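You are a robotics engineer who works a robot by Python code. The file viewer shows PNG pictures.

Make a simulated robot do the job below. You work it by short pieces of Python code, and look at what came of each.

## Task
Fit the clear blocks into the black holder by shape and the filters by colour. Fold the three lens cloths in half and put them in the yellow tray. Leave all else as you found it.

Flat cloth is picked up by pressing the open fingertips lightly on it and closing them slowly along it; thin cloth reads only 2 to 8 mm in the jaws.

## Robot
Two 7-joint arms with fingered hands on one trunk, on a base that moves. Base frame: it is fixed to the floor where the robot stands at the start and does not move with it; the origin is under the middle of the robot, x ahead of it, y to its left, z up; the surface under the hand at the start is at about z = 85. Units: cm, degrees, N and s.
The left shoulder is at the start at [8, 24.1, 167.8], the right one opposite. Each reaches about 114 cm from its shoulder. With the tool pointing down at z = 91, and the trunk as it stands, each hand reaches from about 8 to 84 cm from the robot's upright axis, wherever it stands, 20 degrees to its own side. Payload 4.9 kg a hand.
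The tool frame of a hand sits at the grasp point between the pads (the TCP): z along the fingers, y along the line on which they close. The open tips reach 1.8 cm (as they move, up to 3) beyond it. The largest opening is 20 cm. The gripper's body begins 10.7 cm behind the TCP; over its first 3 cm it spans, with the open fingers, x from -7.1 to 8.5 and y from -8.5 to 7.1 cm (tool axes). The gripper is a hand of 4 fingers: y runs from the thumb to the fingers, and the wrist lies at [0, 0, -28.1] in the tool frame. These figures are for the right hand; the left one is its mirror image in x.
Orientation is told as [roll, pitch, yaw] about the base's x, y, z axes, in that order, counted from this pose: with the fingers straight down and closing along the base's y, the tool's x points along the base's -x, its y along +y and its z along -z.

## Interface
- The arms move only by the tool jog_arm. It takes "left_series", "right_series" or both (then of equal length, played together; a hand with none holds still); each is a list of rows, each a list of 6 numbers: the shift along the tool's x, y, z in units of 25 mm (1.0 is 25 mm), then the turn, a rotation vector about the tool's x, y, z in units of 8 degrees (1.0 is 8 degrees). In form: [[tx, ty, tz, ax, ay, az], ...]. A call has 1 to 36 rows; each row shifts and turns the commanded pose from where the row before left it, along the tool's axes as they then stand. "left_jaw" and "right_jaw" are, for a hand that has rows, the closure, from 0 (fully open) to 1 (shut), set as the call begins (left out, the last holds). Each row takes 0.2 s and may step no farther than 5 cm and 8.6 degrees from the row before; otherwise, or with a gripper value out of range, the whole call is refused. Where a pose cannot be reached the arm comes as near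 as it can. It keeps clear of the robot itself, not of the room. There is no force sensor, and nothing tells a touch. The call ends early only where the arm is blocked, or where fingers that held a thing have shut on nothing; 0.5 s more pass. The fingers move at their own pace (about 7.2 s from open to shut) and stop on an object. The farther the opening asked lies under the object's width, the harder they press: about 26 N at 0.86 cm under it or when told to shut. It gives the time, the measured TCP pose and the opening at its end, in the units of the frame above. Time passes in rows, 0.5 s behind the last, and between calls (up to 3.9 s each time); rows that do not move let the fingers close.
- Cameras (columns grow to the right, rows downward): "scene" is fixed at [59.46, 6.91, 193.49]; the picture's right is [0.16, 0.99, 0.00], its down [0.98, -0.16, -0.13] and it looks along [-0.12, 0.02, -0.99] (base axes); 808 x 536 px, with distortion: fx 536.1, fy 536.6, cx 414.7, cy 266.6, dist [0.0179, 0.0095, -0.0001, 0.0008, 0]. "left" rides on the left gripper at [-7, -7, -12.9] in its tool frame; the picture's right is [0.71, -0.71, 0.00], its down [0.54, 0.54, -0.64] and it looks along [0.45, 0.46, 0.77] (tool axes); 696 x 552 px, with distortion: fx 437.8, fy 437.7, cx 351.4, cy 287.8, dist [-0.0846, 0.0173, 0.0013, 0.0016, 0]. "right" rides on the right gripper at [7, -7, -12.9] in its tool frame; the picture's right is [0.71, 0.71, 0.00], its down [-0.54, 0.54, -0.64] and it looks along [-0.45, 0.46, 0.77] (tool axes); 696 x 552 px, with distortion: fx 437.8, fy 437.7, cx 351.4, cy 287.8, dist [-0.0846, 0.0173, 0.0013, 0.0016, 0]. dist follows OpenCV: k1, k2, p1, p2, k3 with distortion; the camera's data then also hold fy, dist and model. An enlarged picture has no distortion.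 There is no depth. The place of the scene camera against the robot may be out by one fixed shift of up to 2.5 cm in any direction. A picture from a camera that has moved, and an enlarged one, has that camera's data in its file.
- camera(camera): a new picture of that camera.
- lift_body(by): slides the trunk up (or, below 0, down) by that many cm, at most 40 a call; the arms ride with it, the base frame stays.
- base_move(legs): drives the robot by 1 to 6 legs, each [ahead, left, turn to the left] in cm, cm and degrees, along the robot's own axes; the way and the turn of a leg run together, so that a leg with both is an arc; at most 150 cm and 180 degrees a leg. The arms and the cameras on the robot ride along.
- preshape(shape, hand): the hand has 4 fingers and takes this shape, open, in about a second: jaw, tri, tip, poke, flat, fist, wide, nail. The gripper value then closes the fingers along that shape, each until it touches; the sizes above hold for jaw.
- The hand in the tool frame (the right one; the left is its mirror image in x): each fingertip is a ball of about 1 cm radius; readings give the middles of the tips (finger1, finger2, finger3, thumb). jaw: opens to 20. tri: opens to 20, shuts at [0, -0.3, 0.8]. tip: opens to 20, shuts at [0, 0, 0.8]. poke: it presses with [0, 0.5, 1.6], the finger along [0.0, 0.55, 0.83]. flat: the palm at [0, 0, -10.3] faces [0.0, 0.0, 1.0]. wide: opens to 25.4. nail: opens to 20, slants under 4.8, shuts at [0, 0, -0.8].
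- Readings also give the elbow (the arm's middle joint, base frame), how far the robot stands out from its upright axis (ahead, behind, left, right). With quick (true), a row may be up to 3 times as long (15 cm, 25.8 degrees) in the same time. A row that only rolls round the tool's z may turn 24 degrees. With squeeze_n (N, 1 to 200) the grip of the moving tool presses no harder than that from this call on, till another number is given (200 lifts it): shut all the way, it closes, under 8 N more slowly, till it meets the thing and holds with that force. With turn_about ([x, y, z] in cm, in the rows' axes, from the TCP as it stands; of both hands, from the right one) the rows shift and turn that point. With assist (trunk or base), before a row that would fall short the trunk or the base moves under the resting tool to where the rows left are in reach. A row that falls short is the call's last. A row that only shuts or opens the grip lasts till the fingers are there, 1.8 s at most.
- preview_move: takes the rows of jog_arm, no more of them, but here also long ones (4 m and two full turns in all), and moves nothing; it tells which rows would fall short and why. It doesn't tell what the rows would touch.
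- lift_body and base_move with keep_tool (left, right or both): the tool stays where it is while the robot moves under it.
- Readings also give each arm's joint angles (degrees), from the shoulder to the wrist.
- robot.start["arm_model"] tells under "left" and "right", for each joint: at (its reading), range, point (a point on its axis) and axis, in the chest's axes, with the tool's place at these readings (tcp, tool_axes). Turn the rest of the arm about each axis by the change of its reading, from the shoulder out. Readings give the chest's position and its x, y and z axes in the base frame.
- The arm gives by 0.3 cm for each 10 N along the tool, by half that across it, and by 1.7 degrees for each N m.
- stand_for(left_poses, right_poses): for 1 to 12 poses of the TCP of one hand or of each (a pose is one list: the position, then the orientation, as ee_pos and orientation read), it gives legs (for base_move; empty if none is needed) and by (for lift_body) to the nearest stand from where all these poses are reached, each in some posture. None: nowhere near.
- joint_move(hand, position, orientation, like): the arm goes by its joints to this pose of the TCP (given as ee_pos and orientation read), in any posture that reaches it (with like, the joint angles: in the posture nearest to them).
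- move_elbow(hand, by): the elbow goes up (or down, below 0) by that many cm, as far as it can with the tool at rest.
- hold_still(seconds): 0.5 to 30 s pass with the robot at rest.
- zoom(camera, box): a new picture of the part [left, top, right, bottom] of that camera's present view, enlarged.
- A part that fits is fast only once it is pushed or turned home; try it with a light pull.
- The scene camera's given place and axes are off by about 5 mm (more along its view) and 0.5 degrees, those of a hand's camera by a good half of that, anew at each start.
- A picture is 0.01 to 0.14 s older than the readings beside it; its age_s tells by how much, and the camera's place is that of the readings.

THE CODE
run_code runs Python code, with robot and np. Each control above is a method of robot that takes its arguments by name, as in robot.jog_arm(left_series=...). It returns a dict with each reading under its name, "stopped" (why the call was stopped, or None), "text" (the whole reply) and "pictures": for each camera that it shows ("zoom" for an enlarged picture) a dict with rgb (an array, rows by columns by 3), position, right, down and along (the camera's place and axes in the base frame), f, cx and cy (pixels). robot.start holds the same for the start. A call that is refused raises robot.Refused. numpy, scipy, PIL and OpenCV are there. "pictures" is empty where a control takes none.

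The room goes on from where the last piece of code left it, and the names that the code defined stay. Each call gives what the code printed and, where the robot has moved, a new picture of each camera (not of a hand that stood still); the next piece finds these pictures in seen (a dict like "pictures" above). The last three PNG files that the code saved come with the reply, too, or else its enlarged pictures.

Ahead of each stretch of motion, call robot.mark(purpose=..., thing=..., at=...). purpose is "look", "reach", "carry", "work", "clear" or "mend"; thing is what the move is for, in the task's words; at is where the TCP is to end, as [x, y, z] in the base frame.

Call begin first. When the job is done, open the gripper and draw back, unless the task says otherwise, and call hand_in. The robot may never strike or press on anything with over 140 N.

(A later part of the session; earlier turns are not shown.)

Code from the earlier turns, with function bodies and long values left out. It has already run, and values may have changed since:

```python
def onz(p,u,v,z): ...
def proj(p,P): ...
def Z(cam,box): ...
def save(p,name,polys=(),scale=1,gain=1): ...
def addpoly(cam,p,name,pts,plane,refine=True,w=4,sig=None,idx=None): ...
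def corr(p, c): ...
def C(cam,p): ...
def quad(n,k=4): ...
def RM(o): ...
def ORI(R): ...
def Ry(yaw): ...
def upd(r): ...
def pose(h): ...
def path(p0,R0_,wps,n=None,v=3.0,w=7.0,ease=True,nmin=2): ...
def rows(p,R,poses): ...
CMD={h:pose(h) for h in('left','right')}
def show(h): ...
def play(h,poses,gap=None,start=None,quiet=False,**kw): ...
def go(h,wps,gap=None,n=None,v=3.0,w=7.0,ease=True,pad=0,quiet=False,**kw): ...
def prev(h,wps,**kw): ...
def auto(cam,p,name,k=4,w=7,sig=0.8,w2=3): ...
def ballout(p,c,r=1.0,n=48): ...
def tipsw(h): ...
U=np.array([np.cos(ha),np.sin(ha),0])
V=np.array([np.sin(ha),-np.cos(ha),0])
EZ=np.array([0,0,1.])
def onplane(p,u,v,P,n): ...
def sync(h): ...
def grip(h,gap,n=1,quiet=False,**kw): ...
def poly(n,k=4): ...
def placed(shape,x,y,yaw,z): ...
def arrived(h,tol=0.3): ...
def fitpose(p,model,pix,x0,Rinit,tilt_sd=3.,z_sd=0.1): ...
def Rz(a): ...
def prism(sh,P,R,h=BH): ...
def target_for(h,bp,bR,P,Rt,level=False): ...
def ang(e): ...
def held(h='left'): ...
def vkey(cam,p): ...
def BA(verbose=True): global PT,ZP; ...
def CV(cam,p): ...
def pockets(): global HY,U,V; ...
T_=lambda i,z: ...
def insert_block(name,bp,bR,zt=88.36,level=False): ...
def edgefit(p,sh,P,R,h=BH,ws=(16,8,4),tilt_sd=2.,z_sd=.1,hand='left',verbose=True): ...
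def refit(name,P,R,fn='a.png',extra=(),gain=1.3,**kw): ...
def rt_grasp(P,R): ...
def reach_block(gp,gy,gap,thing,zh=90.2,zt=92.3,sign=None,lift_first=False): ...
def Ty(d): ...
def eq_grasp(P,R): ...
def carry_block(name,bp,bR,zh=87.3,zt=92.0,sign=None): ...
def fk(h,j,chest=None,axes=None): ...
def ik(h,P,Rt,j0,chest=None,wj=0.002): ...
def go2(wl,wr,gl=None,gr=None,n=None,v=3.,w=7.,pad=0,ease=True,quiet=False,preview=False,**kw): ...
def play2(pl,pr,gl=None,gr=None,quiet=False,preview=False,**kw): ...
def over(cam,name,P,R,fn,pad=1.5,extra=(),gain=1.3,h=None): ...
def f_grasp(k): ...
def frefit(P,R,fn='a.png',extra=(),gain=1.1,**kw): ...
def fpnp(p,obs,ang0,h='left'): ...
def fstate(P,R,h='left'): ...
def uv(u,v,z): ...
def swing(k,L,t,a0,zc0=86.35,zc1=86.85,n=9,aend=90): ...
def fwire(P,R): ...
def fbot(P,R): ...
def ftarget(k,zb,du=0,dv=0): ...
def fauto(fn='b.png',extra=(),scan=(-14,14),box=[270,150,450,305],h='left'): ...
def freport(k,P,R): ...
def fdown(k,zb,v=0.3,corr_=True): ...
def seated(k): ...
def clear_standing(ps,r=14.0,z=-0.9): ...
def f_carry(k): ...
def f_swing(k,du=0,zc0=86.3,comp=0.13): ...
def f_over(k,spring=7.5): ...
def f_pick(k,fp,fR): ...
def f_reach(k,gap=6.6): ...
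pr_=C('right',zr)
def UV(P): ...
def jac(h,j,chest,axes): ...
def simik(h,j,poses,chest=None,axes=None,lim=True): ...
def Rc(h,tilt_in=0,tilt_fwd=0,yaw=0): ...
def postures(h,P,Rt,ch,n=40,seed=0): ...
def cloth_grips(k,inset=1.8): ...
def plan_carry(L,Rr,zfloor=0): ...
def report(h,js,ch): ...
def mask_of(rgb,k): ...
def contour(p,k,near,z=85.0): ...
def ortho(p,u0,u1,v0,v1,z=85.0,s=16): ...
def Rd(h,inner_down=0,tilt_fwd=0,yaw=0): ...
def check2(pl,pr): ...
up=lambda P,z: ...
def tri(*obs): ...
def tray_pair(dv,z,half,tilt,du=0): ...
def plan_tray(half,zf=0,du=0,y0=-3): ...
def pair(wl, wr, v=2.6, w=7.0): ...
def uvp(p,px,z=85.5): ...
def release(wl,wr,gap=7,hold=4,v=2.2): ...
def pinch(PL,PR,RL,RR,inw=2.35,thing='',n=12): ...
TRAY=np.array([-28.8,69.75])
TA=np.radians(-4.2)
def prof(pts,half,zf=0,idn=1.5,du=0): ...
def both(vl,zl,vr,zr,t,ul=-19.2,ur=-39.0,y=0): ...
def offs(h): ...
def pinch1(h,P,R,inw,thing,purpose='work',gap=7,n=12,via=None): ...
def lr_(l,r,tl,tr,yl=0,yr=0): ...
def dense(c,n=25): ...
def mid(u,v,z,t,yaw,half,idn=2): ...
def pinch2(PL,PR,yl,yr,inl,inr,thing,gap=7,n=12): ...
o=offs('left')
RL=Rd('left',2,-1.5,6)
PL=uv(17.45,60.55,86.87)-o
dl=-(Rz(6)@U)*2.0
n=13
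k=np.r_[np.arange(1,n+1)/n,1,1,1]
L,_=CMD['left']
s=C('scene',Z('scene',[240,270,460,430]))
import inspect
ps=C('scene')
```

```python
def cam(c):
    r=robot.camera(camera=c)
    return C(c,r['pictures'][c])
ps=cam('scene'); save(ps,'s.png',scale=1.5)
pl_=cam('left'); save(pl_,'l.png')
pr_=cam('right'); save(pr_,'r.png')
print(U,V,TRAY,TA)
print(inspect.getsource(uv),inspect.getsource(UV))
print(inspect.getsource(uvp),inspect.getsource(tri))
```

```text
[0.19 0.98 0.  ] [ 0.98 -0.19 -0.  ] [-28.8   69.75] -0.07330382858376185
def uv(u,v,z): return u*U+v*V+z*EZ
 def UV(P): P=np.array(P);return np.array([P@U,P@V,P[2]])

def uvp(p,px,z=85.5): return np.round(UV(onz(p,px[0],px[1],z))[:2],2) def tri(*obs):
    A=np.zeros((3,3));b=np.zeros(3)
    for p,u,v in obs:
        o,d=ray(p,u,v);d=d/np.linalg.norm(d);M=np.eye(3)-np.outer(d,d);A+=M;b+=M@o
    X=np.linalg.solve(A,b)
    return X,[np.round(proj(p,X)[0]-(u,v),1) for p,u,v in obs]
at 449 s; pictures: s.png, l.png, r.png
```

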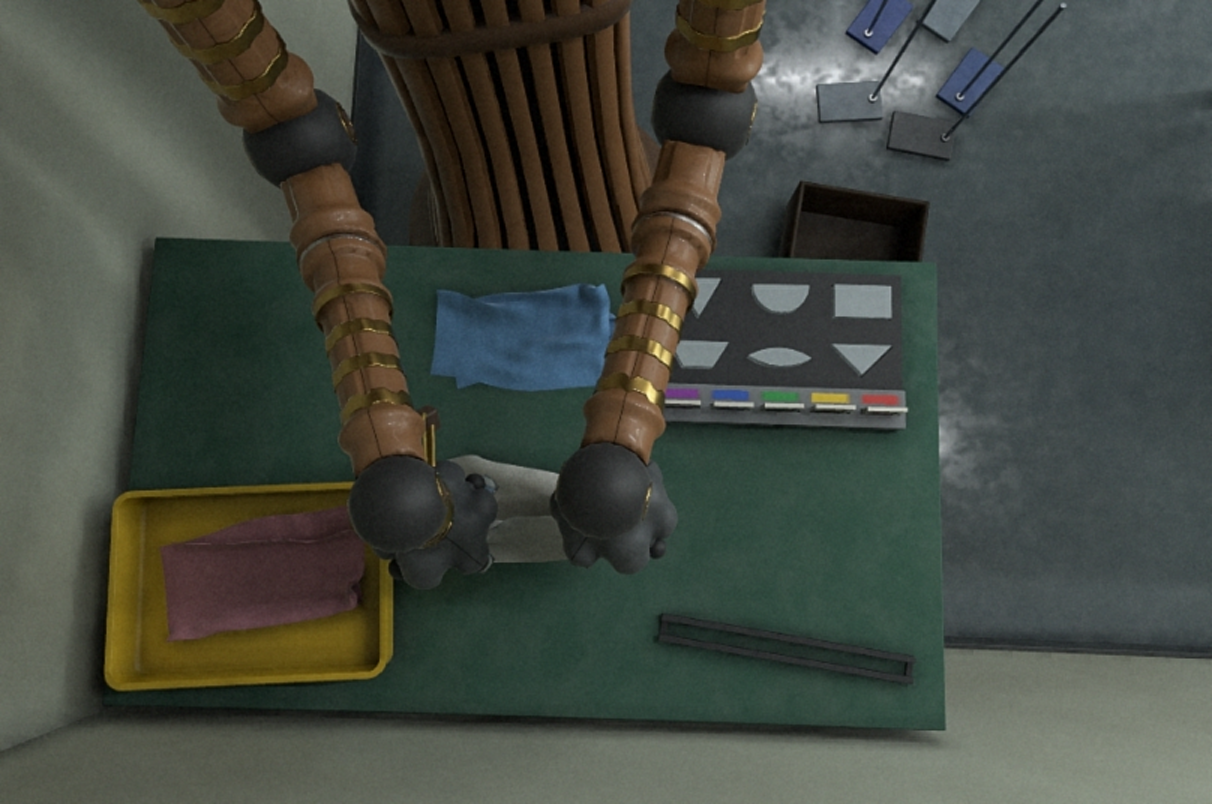

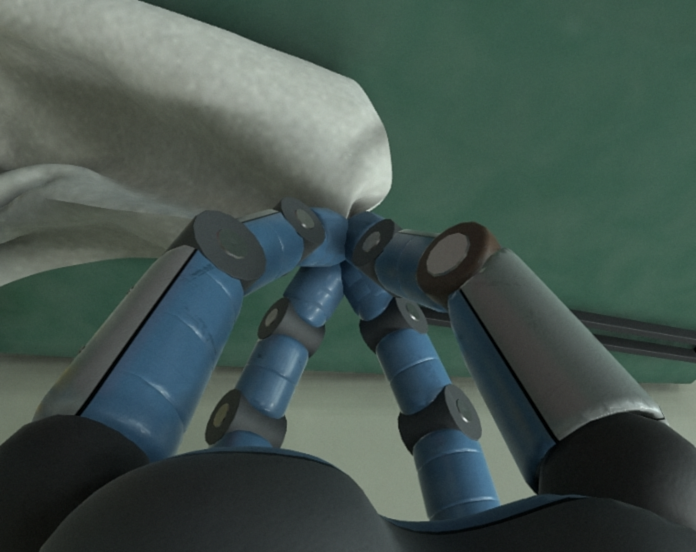

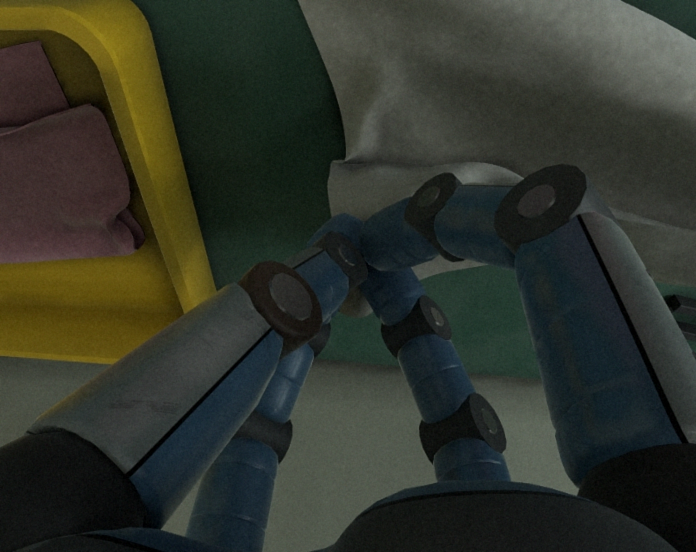

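```python
print(UV(CMD['left'][0]),UV(CMD['right'][0]))
a=mid(7.0,61.0,104,14,6,9.8);b=mid(6.0,61.0,111,21,4.2,9.8)
pl,pr=pair([a[0],b[0]],[a[1],b[1]],v=2.0)
check2(pl,pr)
robot.mark(purpose='carry',thing='white lens cloth',at=[float(x) for x in b[0][0]])
r=play2(pl,pr)
```

```text
[17.16 60.71 96.  ] [-2.24 62.85 96.  ]
left j3 -15..-13 j4min 96 j6min -110 j7 -28..-26 elbowU 24..24 elbow r min 30 zmin 114 wristU min 14
right j3 6..7 j4min 103 j6min -112 j7 -31..-30 elbowU -17..-17 elbow r min 27 zmin 113 wristU min -4
left t 451.0 pos [62.26, 4.12, 111.16] ori [13.8, 16.2, -139.1] gap 0.0 | cmd [ 62.17   4.24 111.  ] [  13.87   16.05 -139.23] 
  j [-11.2, 13.0, -15.2, 117.5, -6.1, -110.6, -27.8] elbow [21.4, 20.4, 114.2] tips [[-1.13, 0.12, 0.77], [-0.06, 1.45, 0.85], [0.88, 0.19, 0.86], [-0.01, -0.81, 0.87]] stopped None
right t 451.0 pos [59.89, -15.24, 110.9] ori [13.8, -16.1, -53.6] gap 0.11 | cmd [ 59.93 -15.23 111.  ] [ 13.87 -16.05 -53.9 ] 
  j [-19.7, 6.7, 5.3, 125.0, -10.7, -112.0, -29.7] elbow [17.0, -21.2, 112.9] tips [[1.55, 0.01, -0.19], [0.09, 1.4, 0.92], [-1.3, -0.04, 0.9], [0.04, -0.4, 1.06]] stopped None
at 451 s; pictures: scene, right, left
```

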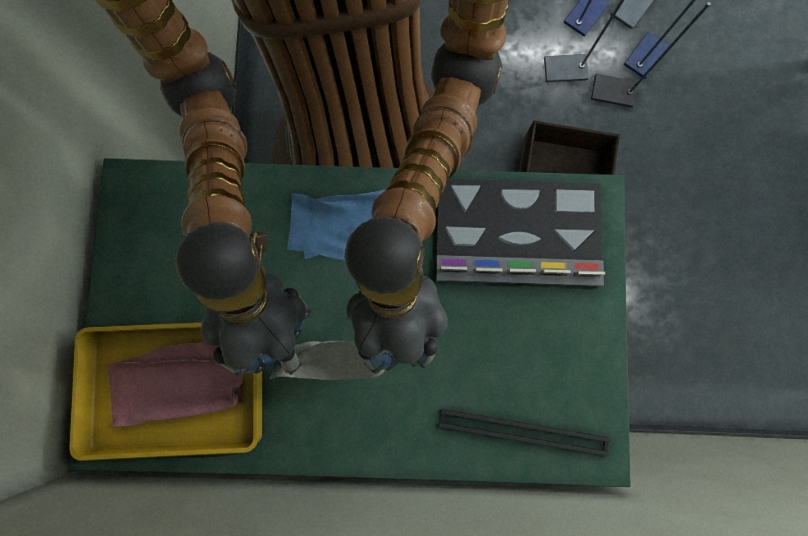

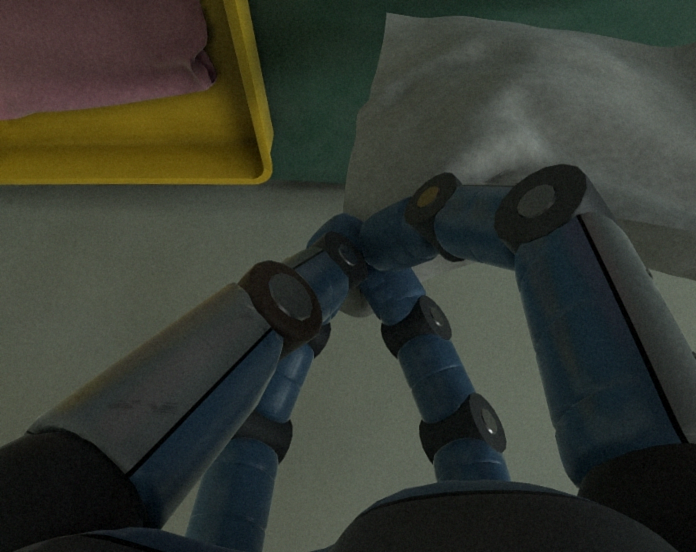

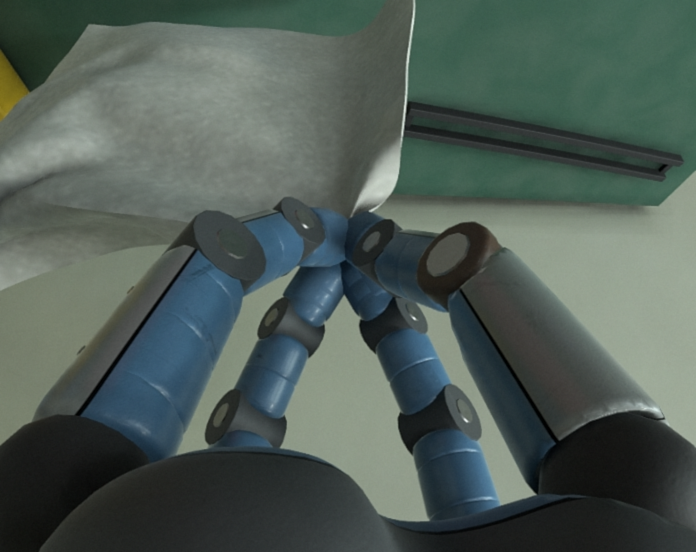

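```python
pL=C('left',seen['left']);pR=C('right',seen['right']);pS=C('scene',seen['scene'])
X,e=tri((pR,387,13),(pL,89,24));print('BR',UV(X),e)
z=C('scene',Z('scene',[240,290,440,410]));save(z,'z.png',gain=1.4)
zl=C('left',Z('left',[0,0,460,330]));save(zl,'zl.png',gain=1.2)
zr=C('right',Z('right',[280,0,696,330]));save(zr,'zr.png',gain=2)
print(UV(pose('left')[0]),UV(pose('right')[0]),UV(pL['position']),UV(pR['position']))
```

```text
BR [-2.15 64.33 88.19] [array([-0.,  0.]), array([-0., -0.])]
[ 15.67  60.4  111.16] [ -3.79  61.68 110.9 ] [ 14.19  46.08 119.9 ] [ -4.65  47.9  119.24]
at 453 s; pictures: z.png, zl.png, zr.png
```

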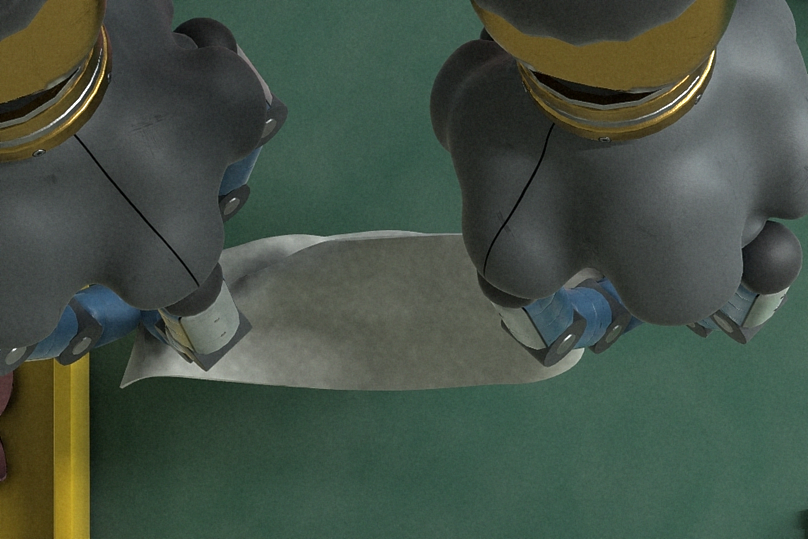

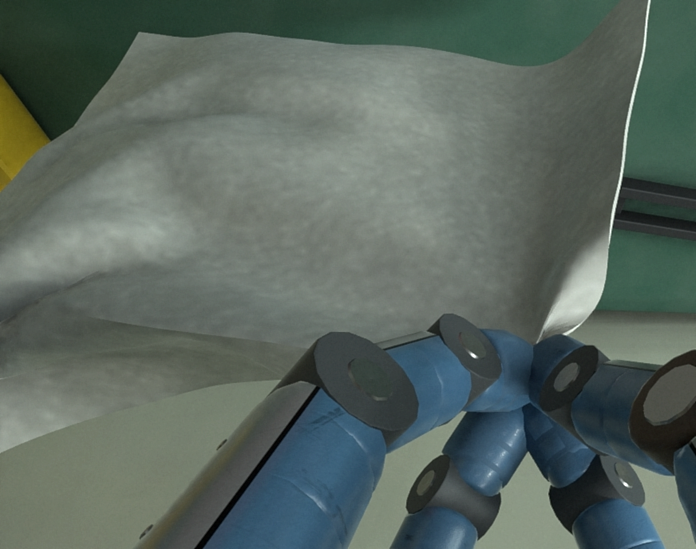

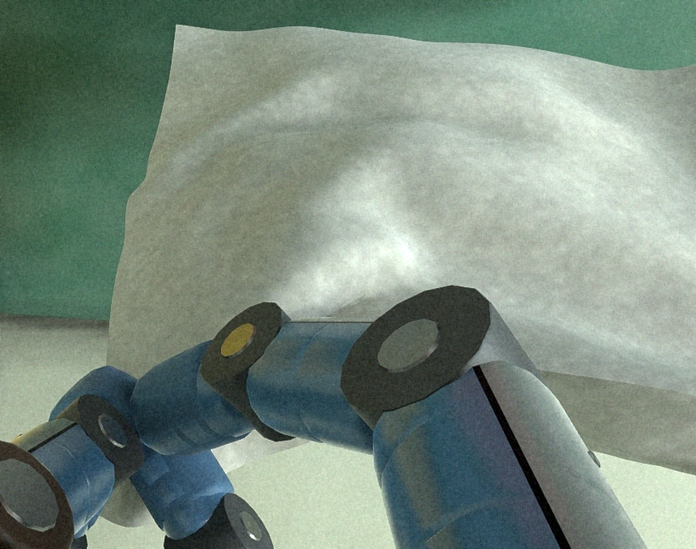

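```python
a=mid(-2.0,64.5,115.5,24,4.2,9.8)
ll,lr=prof([(2,116,25),(6,114,24)],9.8,idn=2)
ll[0]=mid(-20,71,116,25,4.2,9.8)[0];lr[0]=mid(-20,71,116,25,4.2,9.8)[1]
pl,pr=pair([a[0]]+ll,[a[1]]+lr,v=2.4)
check2(pl,pr);play2(pl,pr,preview=True)
print(UV(ll[-1][0]),UV(lr[-1][0]))
```

```text
left j3 -20..-15 j4min 63 j6min -112 j7 -27..1 elbowU 7..24 elbow r min 30 zmin 114 wristU min -21
right j3 6..22 j4min 107 j6min -114 j7 -70..-31 elbowU -23..-18 elbow r min 28 zmin 113 wristU min -38
19 every row is in reach
left fingertips at the last pose, as now bent (base frame): [[69.9, -33.2, 113.1], [71.4, -33.5, 113.8], [71.3, -32.1, 113.7], [70.2, -31.8, 113.1]]
right fingertips at the last pose, as now bent (base frame): [[66.9, -50.5, 113.6], [69.2, -50.8, 113.4], [69.0, -52.8, 113.5], [68.0, -52.1, 112.9]]
[-18.59  75.02 114.  ] [-38.13  76.45 114.  ]
at 453 s; pictures: scene
```

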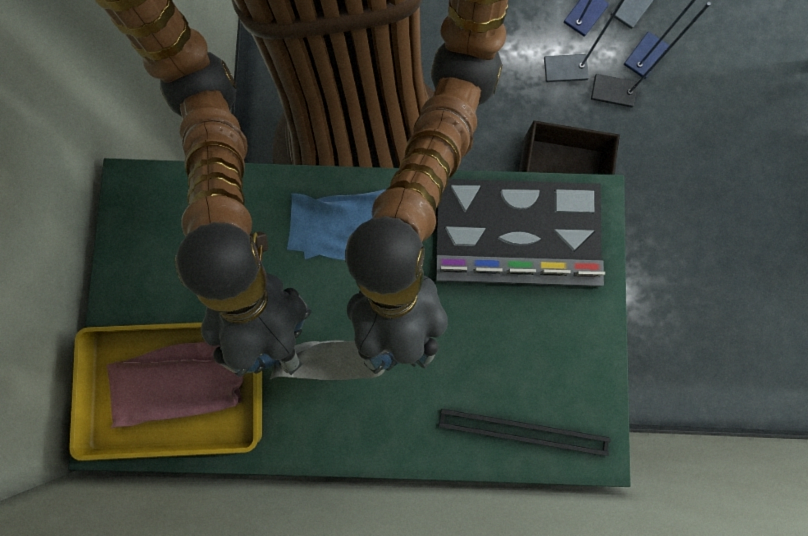

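```python
robot.mark(purpose='carry',thing='white lens cloth',at=[float(x) for x in ll[-1][0]])
r=play2(pl,pr)
z=C('scene',Z('scene',[20,280,290,480]));save(z,'z.png',gain=1.4)
```

```text
left t 458.4 pos [70.33, -32.4, 114.1] ori [16.5, 18.3, -138.3] gap 0.0 | cmd [ 70.23 -32.27 114.  ] [  16.19   18.07 -138.55] 
  j [-38.1, 47.5, -19.3, 65.1, -4.9, -95.0, 1.2] elbow [35.2, 1.2, 129.5] tips [[-1.13, 0.12, 0.77], [-0.06, 1.45, 0.85], [0.86, 0.3, 0.76], [-0.01, -0.81, 0.87]] stopped None
right t 458.4 pos [67.92, -51.73, 113.88] ori [16.3, -18.2, -54.6] gap 0.11 | cmd [ 67.99 -51.74 114.  ] [ 16.19 -18.07 -54.58] 
  j [8.8, 22.3, 23.2, 109.0, -0.4, -106.5, -70.2] elbow [28.1, -28.7, 116.9] tips [[1.55, 0.01, -0.19], [0.09, 1.4, 0.92], [-1.3, -0.04, 0.9], [0.04, -0.4, 1.06]] stopped None
at 459 s; pictures: scene, right, left, z.png
```

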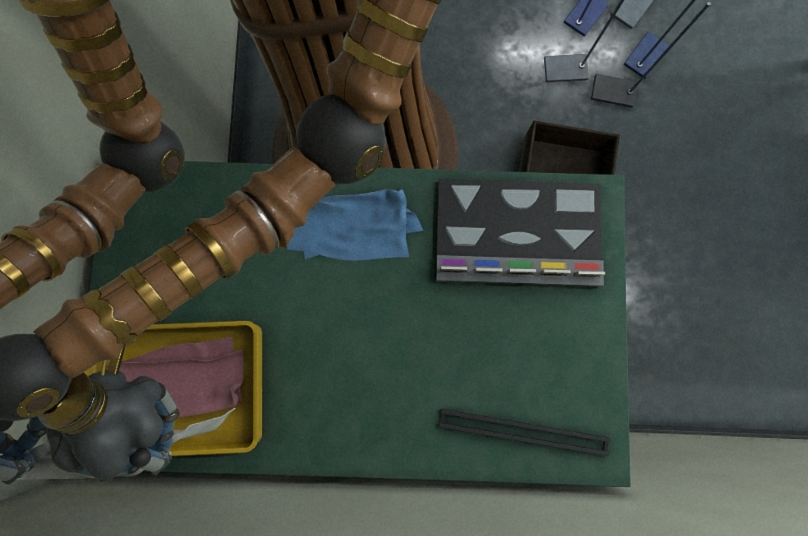

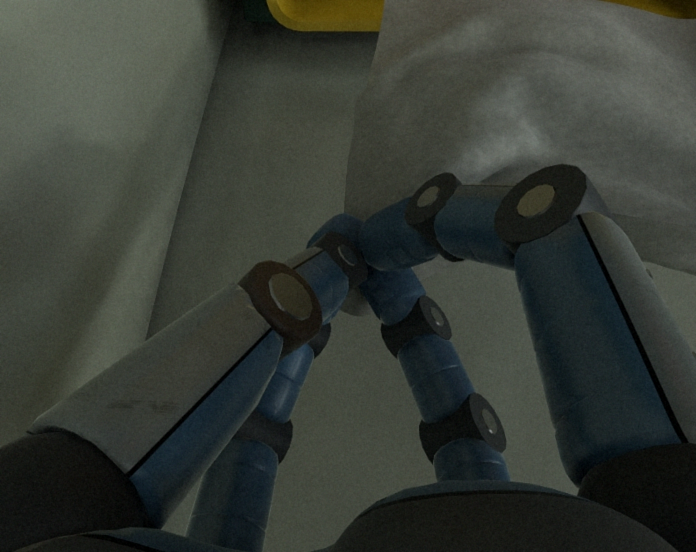

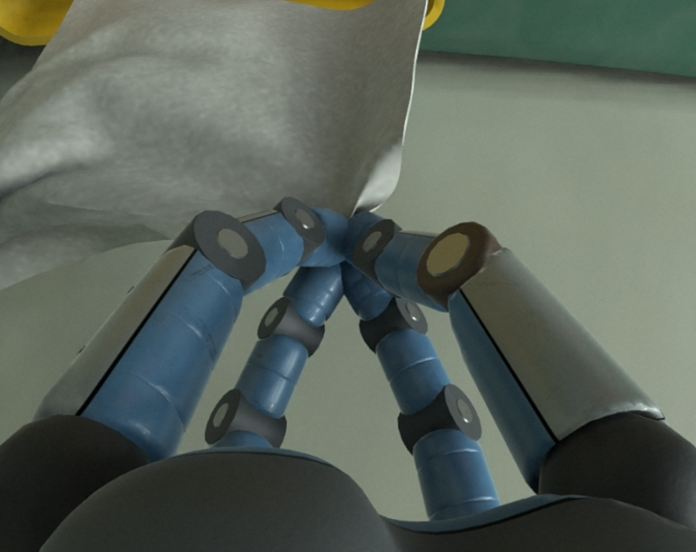

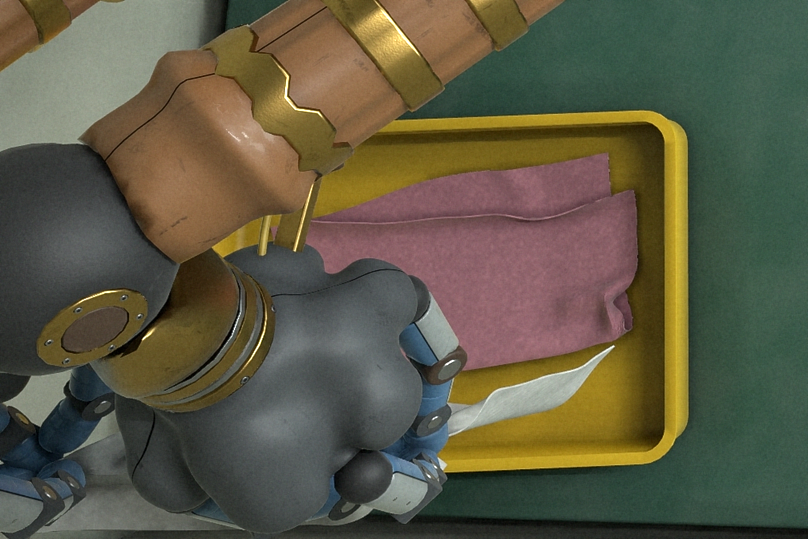

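```python
for zz in (88,90,92,94): print(zz,uvp(z,(614,346),zz),uvp(z,(555,408),zz+1),uvp(z,(555,408),zz+4),uvp(z,(500,388),zz+10))
pL=C('left',seen['left']);pR=C('right',seen['right'])
for zz in (88,90,92,94):
    X=onz(z,614,346,zz);print(zz,proj(pL,X),proj(pR,X))
for px in [(608,153),(635,190),(633,330),(470,370),(400,220),(530,218)]: print(px,uvp(z,px,85.7))
def TD(P):
    q=np.array(UV(P)[:2]) if len(P)==3 else np.array(P)
    a_=np.array([np.cos(TA),np.sin(TA)]);n_=np.array([-a_[1],a_[0]])
    return np.round([(q-TRAY)@a_,(q-TRAY)@n_],1)
print(TD(uvp(z,(614,346),91)))
```

```text
88 [-16.34  73.24] [-19.8   77.43] [-18.73  76.89] [-20.18  74.69]
90 [-15.7   72.97] [-19.08  77.07] [-18.01  76.53] [-19.39  74.35]
92 [-15.06  72.69] [-18.37  76.71] [-17.3   76.17] [-18.6   74.01]
94 [-14.41  72.41] [-17.65  76.35] [-16.58  75.8 ] [-17.81  73.67]
88 [[376.22 -97.04]] [[713.48 -89.84]]
90 [[389.02 -86.97]] [[738.9  -78.21]]
92 [[403.  -75.9]] [[766.62 -65.51]]
94 [[418.32 -63.68]] [[797.05 -51.63]]
(608, 153) [-18.56  59.8 ]
(635, 190) [-16.39  62.42]
(633, 330) [-15.79  72.4 ]
(470, 370) [-27.3   75.58]
(400, 220) [-33.34  65.13]
(530, 218) [-23.88  64.68]
[13.2  4.1]
at 459 s; pictures: none, as the robot has not moved
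```

```python
def TP(h,du,dv,z,t,idn=2,yaw=0):
    a_=np.array([np.cos(TA),np.sin(TA)]);n_=np.array([-a_[1],a_[0]]);c=TRAY+du*a_+dv*n_
    return (uv(c[0],c[1],z),Rd(h,idn,t,4.2+yaw))
WL=[(8.3,110,22),(8.0,107,21),(5,105,20),(1.5,104,19),(-1.5,103,18),(-3.4,100.5,17),(-4.3,98,16)]
WR=[(7.3,112.4,22),(7.0,109.6,21),(4.3,107.6,20),(0.8,106.6,19),(-2.2,105.6,18),(-4.1,103.1,17),(-5.0,100.6,16)]
wl=[TP('left',10.0,*w) for w in WL];wr=[TP('right',-9.4,*w) for w in WR]
pl,pr=pair(wl,wr,v=1.3)
check2(pl,pr);play2(pl,pr,preview=True)
```

```text
left j3 -19..-18 j4min 50 j6min -94 j7 0..6 elbowU 7..9 elbow r min 30 zmin 123 wristU min -21
right j3 22..24 j4min 102 j6min -106 j7 -70..-70 elbowU -24..-23 elbow r min 32 zmin 113 wristU min -38
21 every row is in reach
left fingertips at the last pose, as now bent (base frame): [[59.6, -31.8, 97.1], [61.2, -32.1, 97.6], [61.1, -30.8, 97.6], [59.9, -30.4, 97.1]]
right fingertips at the last pose, as now bent (base frame): [[56.0, -48.8, 100.4], [58.3, -49.2, 99.9], [58.1, -51.2, 99.9], [57.0, -50.4, 99.5]]
at 459 s; pictures: scene
```

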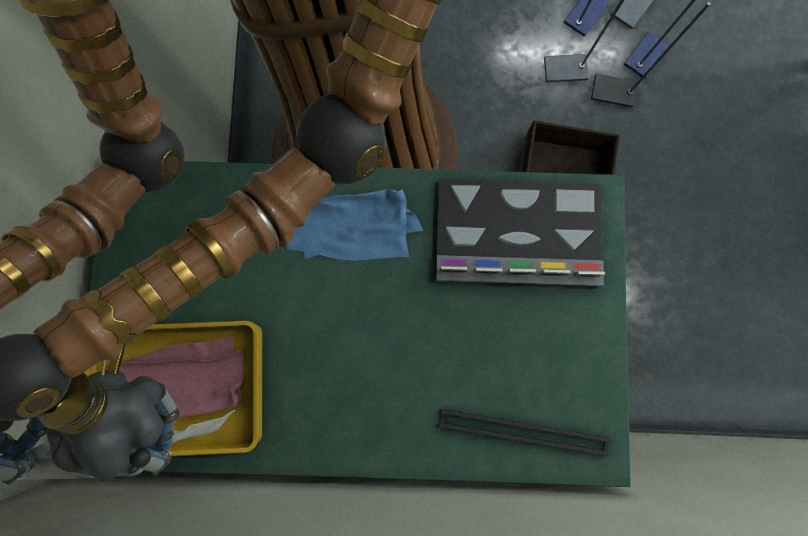

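```python
pl,pr=pair(wl[:4],wr[:4],v=1.3)
robot.mark(purpose='work',thing='white lens cloth',at=[float(x) for x in wl[3][0]])
r=play2(pl,pr)
z=C('scene',Z('scene',[20,280,290,480]));save(z,'z.png',gain=1.4)
```

```text
left t 462.1 pos [65.89, -31.79, 104.12] ori [12.5, 14.8, -139.7] gap 0.0 | cmd [ 65.78 -31.55 104.  ] [  12.35   14.69 -139.63] 
  j [-39.5, 41.8, -18.7, 62.2, -3.3, -90.7, 3.1] elbow [32.4, 2.4, 126.1] tips [[-1.13, 0.12, 0.77], [-0.06, 1.45, 0.85], [0.86, 0.3, 0.76], [-0.01, -0.81, 0.87]] stopped None
right t 462.1 pos [62.83, -50.71, 106.54] ori [12.6, -14.7, -53.5] gap 0.11 | cmd [ 62.87 -50.75 106.6 ] [ 12.35 -14.69 -53.49] 
  j [8.7, 14.6, 23.0, 109.4, 0.7, -104.4, -69.7] elbow [22.6, -27.9, 114.5] tips [[1.55, 0.01, -0.19], [0.09, 1.4, 0.92], [-1.3, -0.04, 0.9], [0.04, -0.4, 1.06]] stopped None
at 462 s; pictures: scene, right, left, z.png
```

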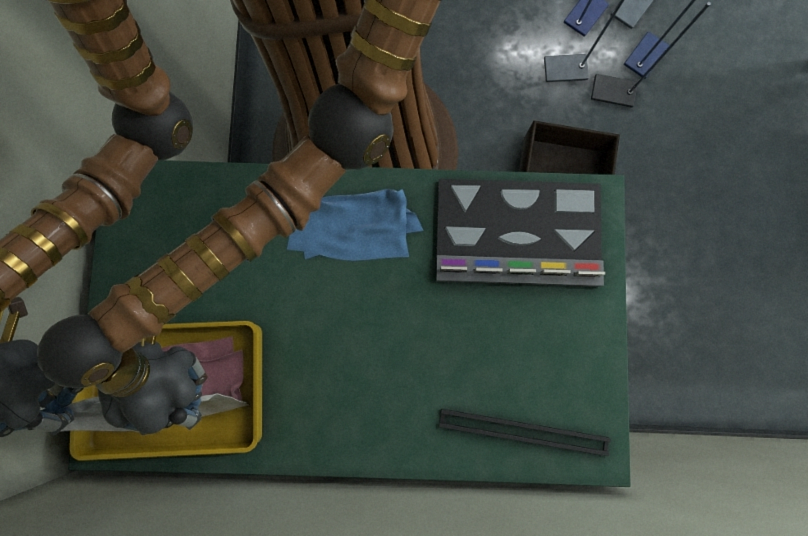

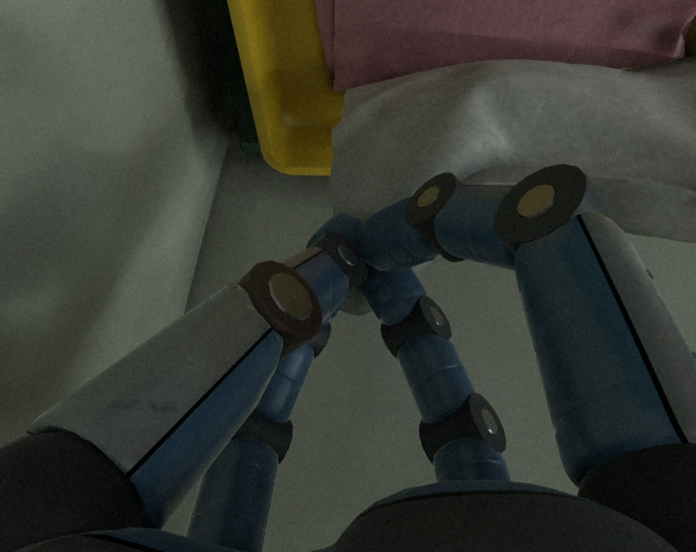

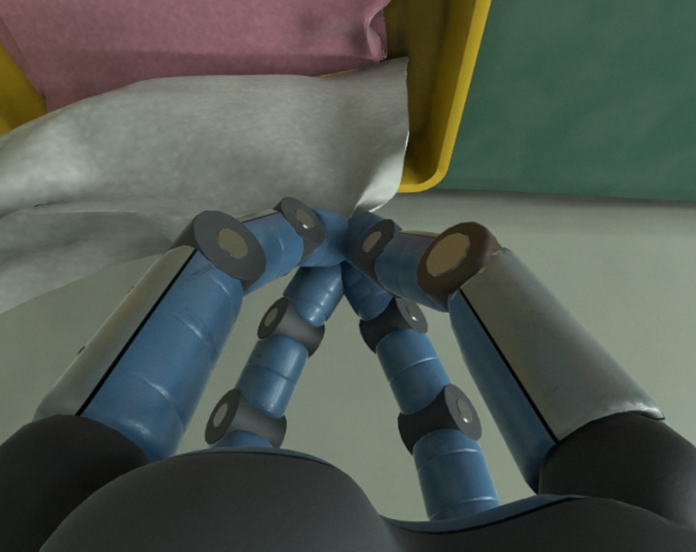

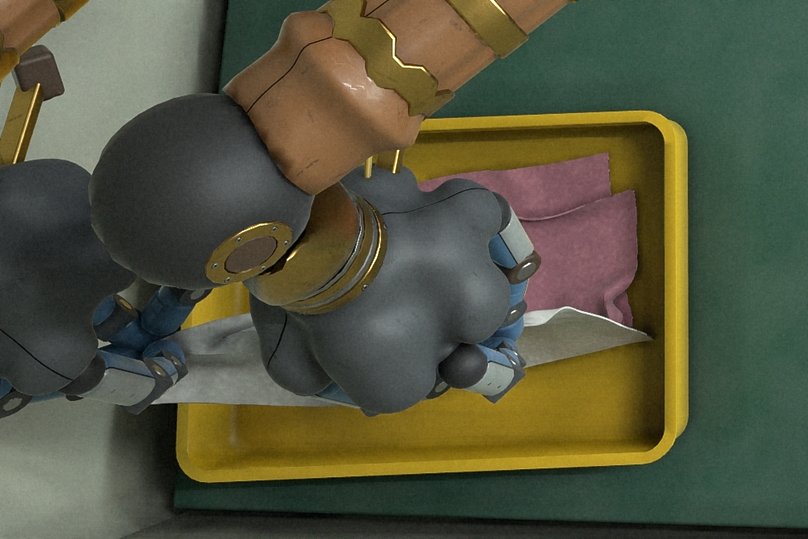

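```python
pL=C('left',seen['left']);pR=C('right',seen['right'])
X,e=tri((z,651,339),(pL,407,57));print(UV(X),TD(X),e)
for px in [(525,368),(590,353)]: print(TD(uvp(z,px,85.3)))
for px in [(346,90),(334,128)]:
    for zz in (86,89,92,95): print(px,zz,TD(uvp(pR,px,zz)))
zl=C('left',Z('left',[200,0,520,250]));save(zl,'zl.png',gain=1.2)
zr=C('right',Z('right',[230,0,550,250]));save(zr,'zr.png',gain=2.2)
```

```text
[-14.39  72.91  85.6 ] [14.1  4.2] [array([ 1.3, -1.3]), array([-1.3,  1.4])]
[4.9 6. ]
[9.5 5.1]
(346, 90) 86 [-10.7   7.5]
(346, 90) 89 [-10.6   5.4]
(346, 90) 92 [-10.4   3.3]
(346, 90) 95 [-10.3   1.3]
(334, 128) 86 [-11.8  11. ]
(334, 128) 89 [-11.5   8.6]
(334, 128) 92 [-11.3   6.2]
(334, 128) 95 [-11.    3.7]
at 462 s; pictures: zl.png, zr.png
```

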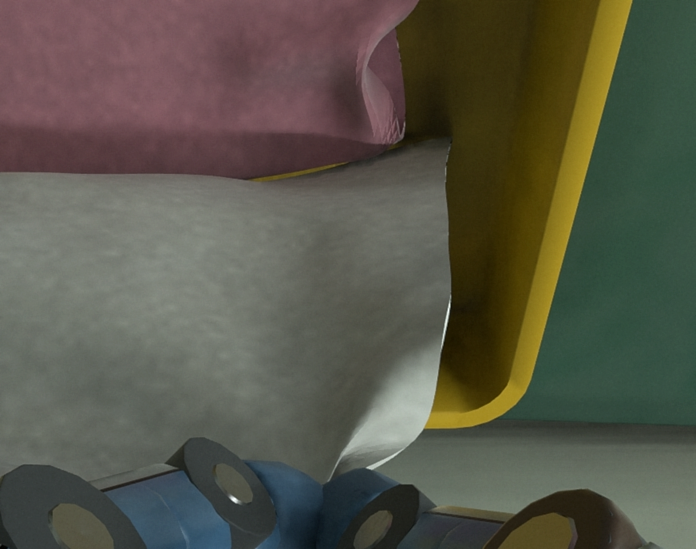

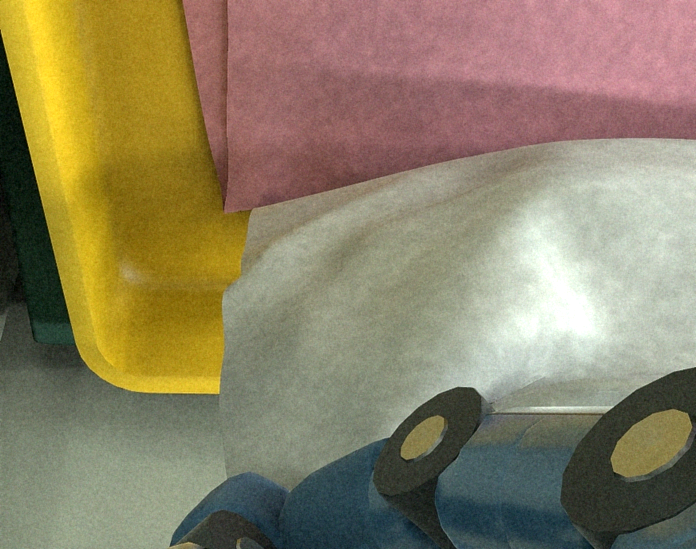

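```python
WL=[(9.7,-2,103.4,18),(9.4,-4.5,101.3,17),(9.2,-6,98.8,16),(9.1,-6.2,96.5,15)]
WR=[(-9.7,-2,104.8,18),(-10.0,-3.7,102.6,17),(-10.2,-4.3,100.3,16),(-10.3,-4,98.3,15)]
wl=[TP('left',*w) for w in WL];wr=[TP('right',*w) for w in WR]
print([round(float(np.linalg.norm(a[0]-b[0])),2) for a,b in zip(wl,wr)])
pl,pr=pair(wl,wr,v=1.2);check2(pl,pr)
robot.mark(purpose='work',thing='white lens cloth',at=[float(x) for x in wl[-1][0]])
r=play2(pl,pr)
z=C('scene',Z('scene',[20,280,290,480]));save(z,'z.png',gain=1.4)
```

```text
[19.45, 19.46, 19.53, 19.61]
left j3 -19..-19 j4min 62 j6min -93 j7 3..7 elbowU 8..9 elbow r min 29 zmin 123 wristU min -22
right j3 23..24 j4min 105 j6min -104 j7 -71..-70 elbowU -24..-23 elbow r min 33 zmin 113 wristU min -39
left t 465.5 pos [58.14, -31.72, 96.6] ori [9.6, 12.2, -140.3] gap 0.0 | cmd [ 58.03 -31.57  96.5 ] [   9.36   11.94 -140.32] 
  j [-42.3, 35.1, -19.0, 64.1, -2.6, -89.6, 7.3] elbow [28.5, 3.7, 122.5] tips [[-1.13, 0.12, 0.77], [-0.06, 1.45, 0.85], [0.86, 0.3, 0.76], [-0.01, -0.81, 0.87]] stopped None
right t 465.5 pos [57.95, -51.05, 98.23] ori [9.4, -11.8, -52.6] gap 0.11 | cmd [ 57.99 -51.09  98.3 ] [  9.36 -11.94 -52.81] 
  j [9.4, 7.7, 23.4, 106.3, 1.9, -98.9, -70.7] elbow [17.4, -27.2, 113.0] tips [[1.55, 0.01, -0.19], [0.09, 1.4, 0.92], [-1.3, -0.04, 0.9], [0.04, -0.4, 1.06]] stopped None
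at 466 s; pictures: scene, right, left, z.png
```

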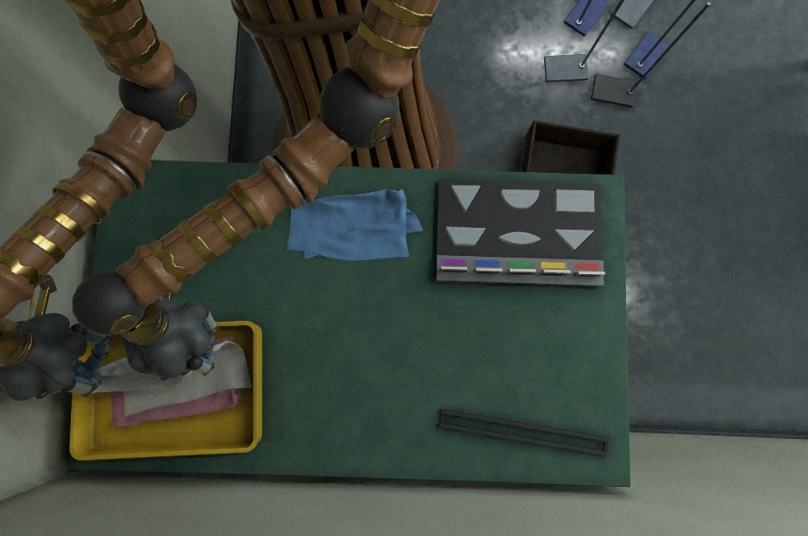

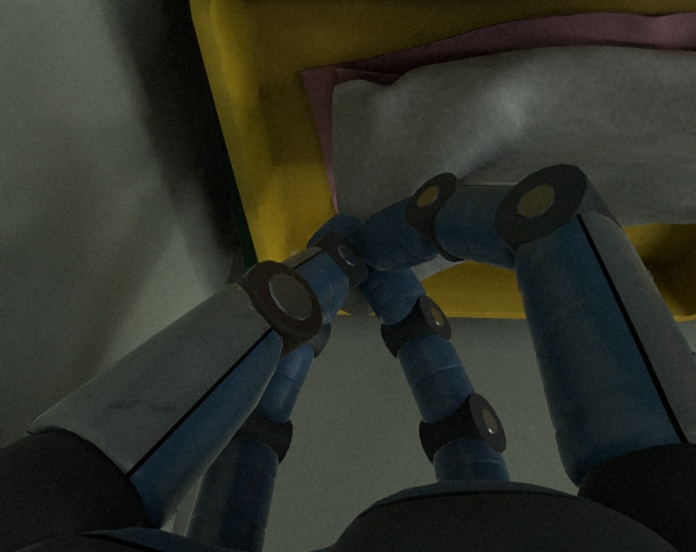

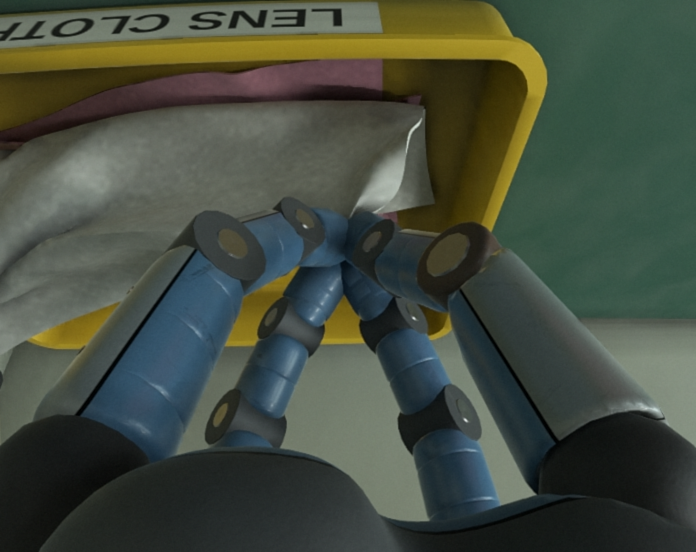

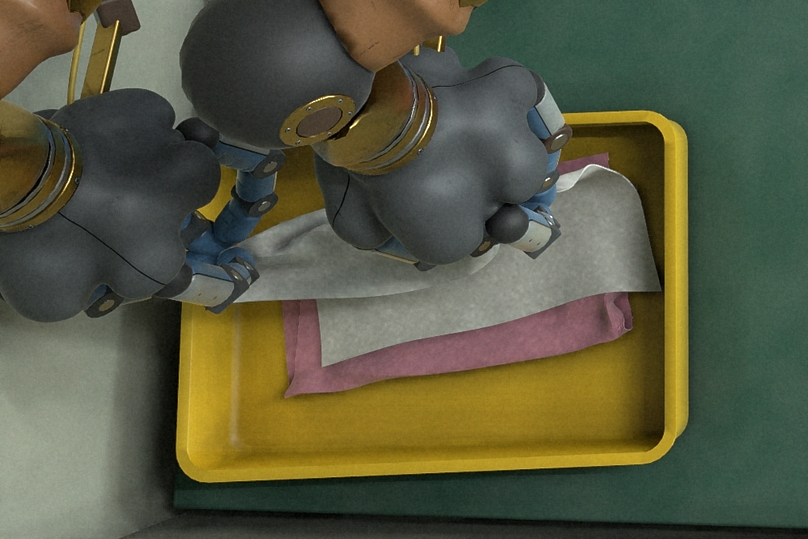

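```python
pL=C('left',seen['left']);pR=C('right',seen['right'])
X,e=tri((z,660,291),(pL,434,204));print('BL',UV(X),TD(X),e)
for zz in (85.8,86.5):print('BR',TD(uvp(z,(322,367),zz)))
for px in [(400,346),(480,325),(560,305),(610,292)]: print(TD(uvp(z,px,86.3)))
z2=C('scene',Z('scene',[70,340,260,440]));save(z2,'z.png',gain=1.5)
print(TD(pose('left')[0]),TD(pose('right')[0]))
for px in [(235,302),(330,299),(400,293),(460,280),(497,250)]: print(px,TD(uvp(z,px,94)),TD(uvp(z,px,97)))
zl=C('left',Z('left',[0,60,520,400]));save(zl,'zl.png',gain=1.3)
zr=C('right',Z('right',[270,30,696,350]));save(zr,'zr.png',gain=2.4)
```

```text
BL [-13.88  69.51  86.12] [14.9  0.9] [array([ 0.5, -0.3]), array([-0.5,  0.4])]
BR [-9.5  5.3]
BR [-9.1  5.2]
[-3.7  4. ]
[2.  2.7]
[7.7 1.6]
[11.3  0.8]
[ 9.  -6.1] [-10.3  -4. ]
(235, 302) [-11.1  -0.2] [-9.4 -0.4]
(330, 299) [-4.8 -0.1] [-3.2 -0.4]
(400, 293) [-0.1 -0.3] [ 1.3 -0.6]
(460, 280) [ 3.9 -1. ] [ 5.2 -1.2]
(497, 250) [ 6.3 -2.9] [ 7.5 -3. ]
at 466 s; pictures: z.png, zl.png, zr.png
```

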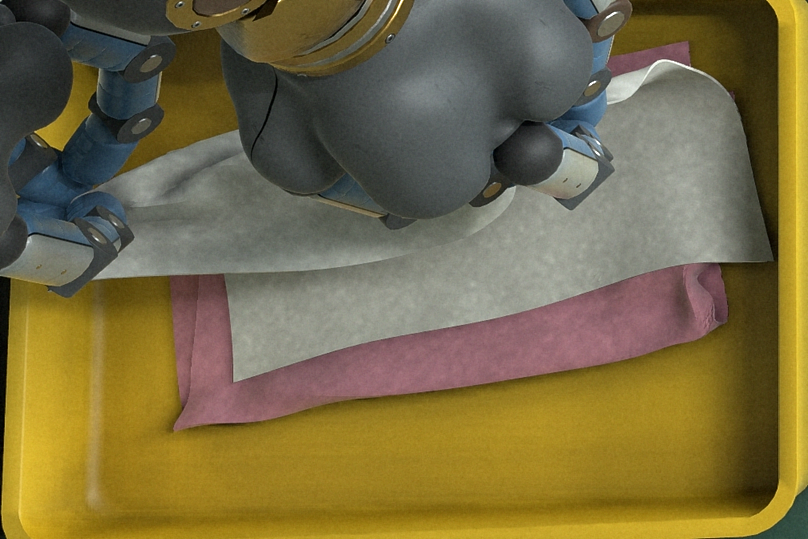

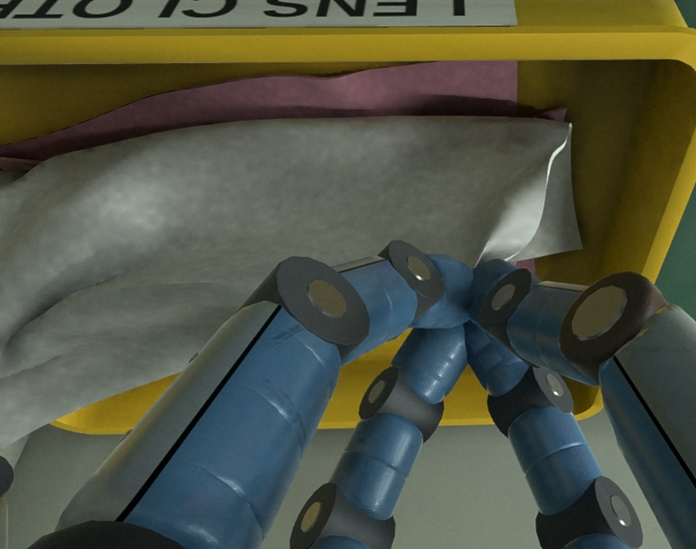

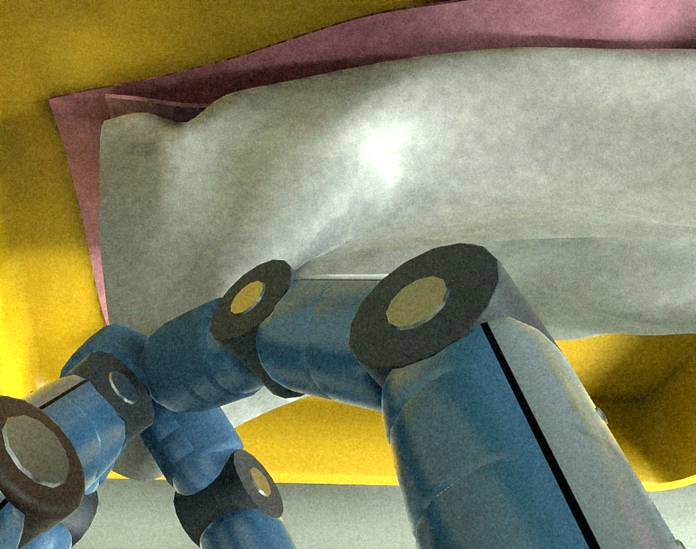

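```python
WL=[(9.6,-6.6,94.5,13,2,3),(10.9,-5.0,92.4,10,2,6),(12.0,-2.9,91.3,8,2,8)]
WR=[(-9.8,-3.6,95.4,13,2,3),(-8.4,-1.5,92.8,10,2,6),(-7.2,0.8,91.3,8,2,8)]
wl=[TP('left',*w) for w in WL];wr=[TP('right',*w) for w in WR]
print([round(float(np.linalg.norm(a[0]-b[0])),2) for a,b in zip(wl,wr)])
pl,pr=pair(wl,wr,v=1.1);check2(pl,pr)
rl=rows(*CMD['left'],pl);rr=rows(*CMD['right'],pr)
t=robot.preview_move(left_series=rl.tolist(),right_series=rr.tolist())['text'];print(t)
if 'every row is in reach' in t:
    robot.mark(purpose='work',thing='white lens cloth',at=[float(x) for x in wl[-1][0]])
    r=play2(pl,pr)
    z=C('scene',Z('scene',[20,280,290,480]));save(z,'z.png',gain=1.4)
```

```text
[19.65, 19.62, 19.55]
left j3 -19..-15 j4min 44 j6min -89 j7 7..10 elbowU 7..8 elbow r min 29 zmin 123 wristU min -22
right j3 20..23 j4min 88 j6min -98 j7 -75..-71 elbowU -24..-23 elbow r min 33 zmin 113 wristU min -39
every row is in reach
left fingertips at the last pose, as now bent (base frame): [[61.2, -30.0, 90.6], [62.9, -30.1, 90.8], [62.6, -28.8, 90.8], [61.3, -28.6, 90.5]]
right fingertips at the last pose, as now bent (base frame): [[61.9, -47.5, 91.2], [64.1, -47.5, 90.4], [64.1, -49.5, 90.5], [62.9, -48.9, 90.2]]
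left t 468.4 pos [61.74, -29.3, 91.44] ori [4.4, 7.0, -133.1] gap 0.0 | cmd [ 61.64 -29.07  91.3 ] [   4.27    7.06 -133.16] 
  j [-41.5, 41.3, -14.7, 46.4, 1.9, -83.3, 9.3] elbow [31.6, 1.8, 125.9] tips [[-1.13, 0.12, 0.77], [-0.06, 1.45, 0.85], [0.81, 0.33, 0.93], [-0.01, -0.81, 0.87]] stopped None
right t 468.4 pos [63.02, -48.54, 91.24] ori [4.2, -7.3, -44.0] gap 0.11 | cmd [ 63.12 -48.56  91.3 ] [  4.27  -7.06 -43.97] 
  j [6.2, 14.4, 23.0, 89.2, -3.4, -94.0, -75.7] elbow [22.6, -27.2, 114.5] tips [[1.55, 0.01, -0.19], [0.09, 1.4, 0.92], [-1.3, -0.04, 0.9], [0.04, -0.4, 1.06]] stopped None
at 468 s; pictures: scene, right, left, z.png
```

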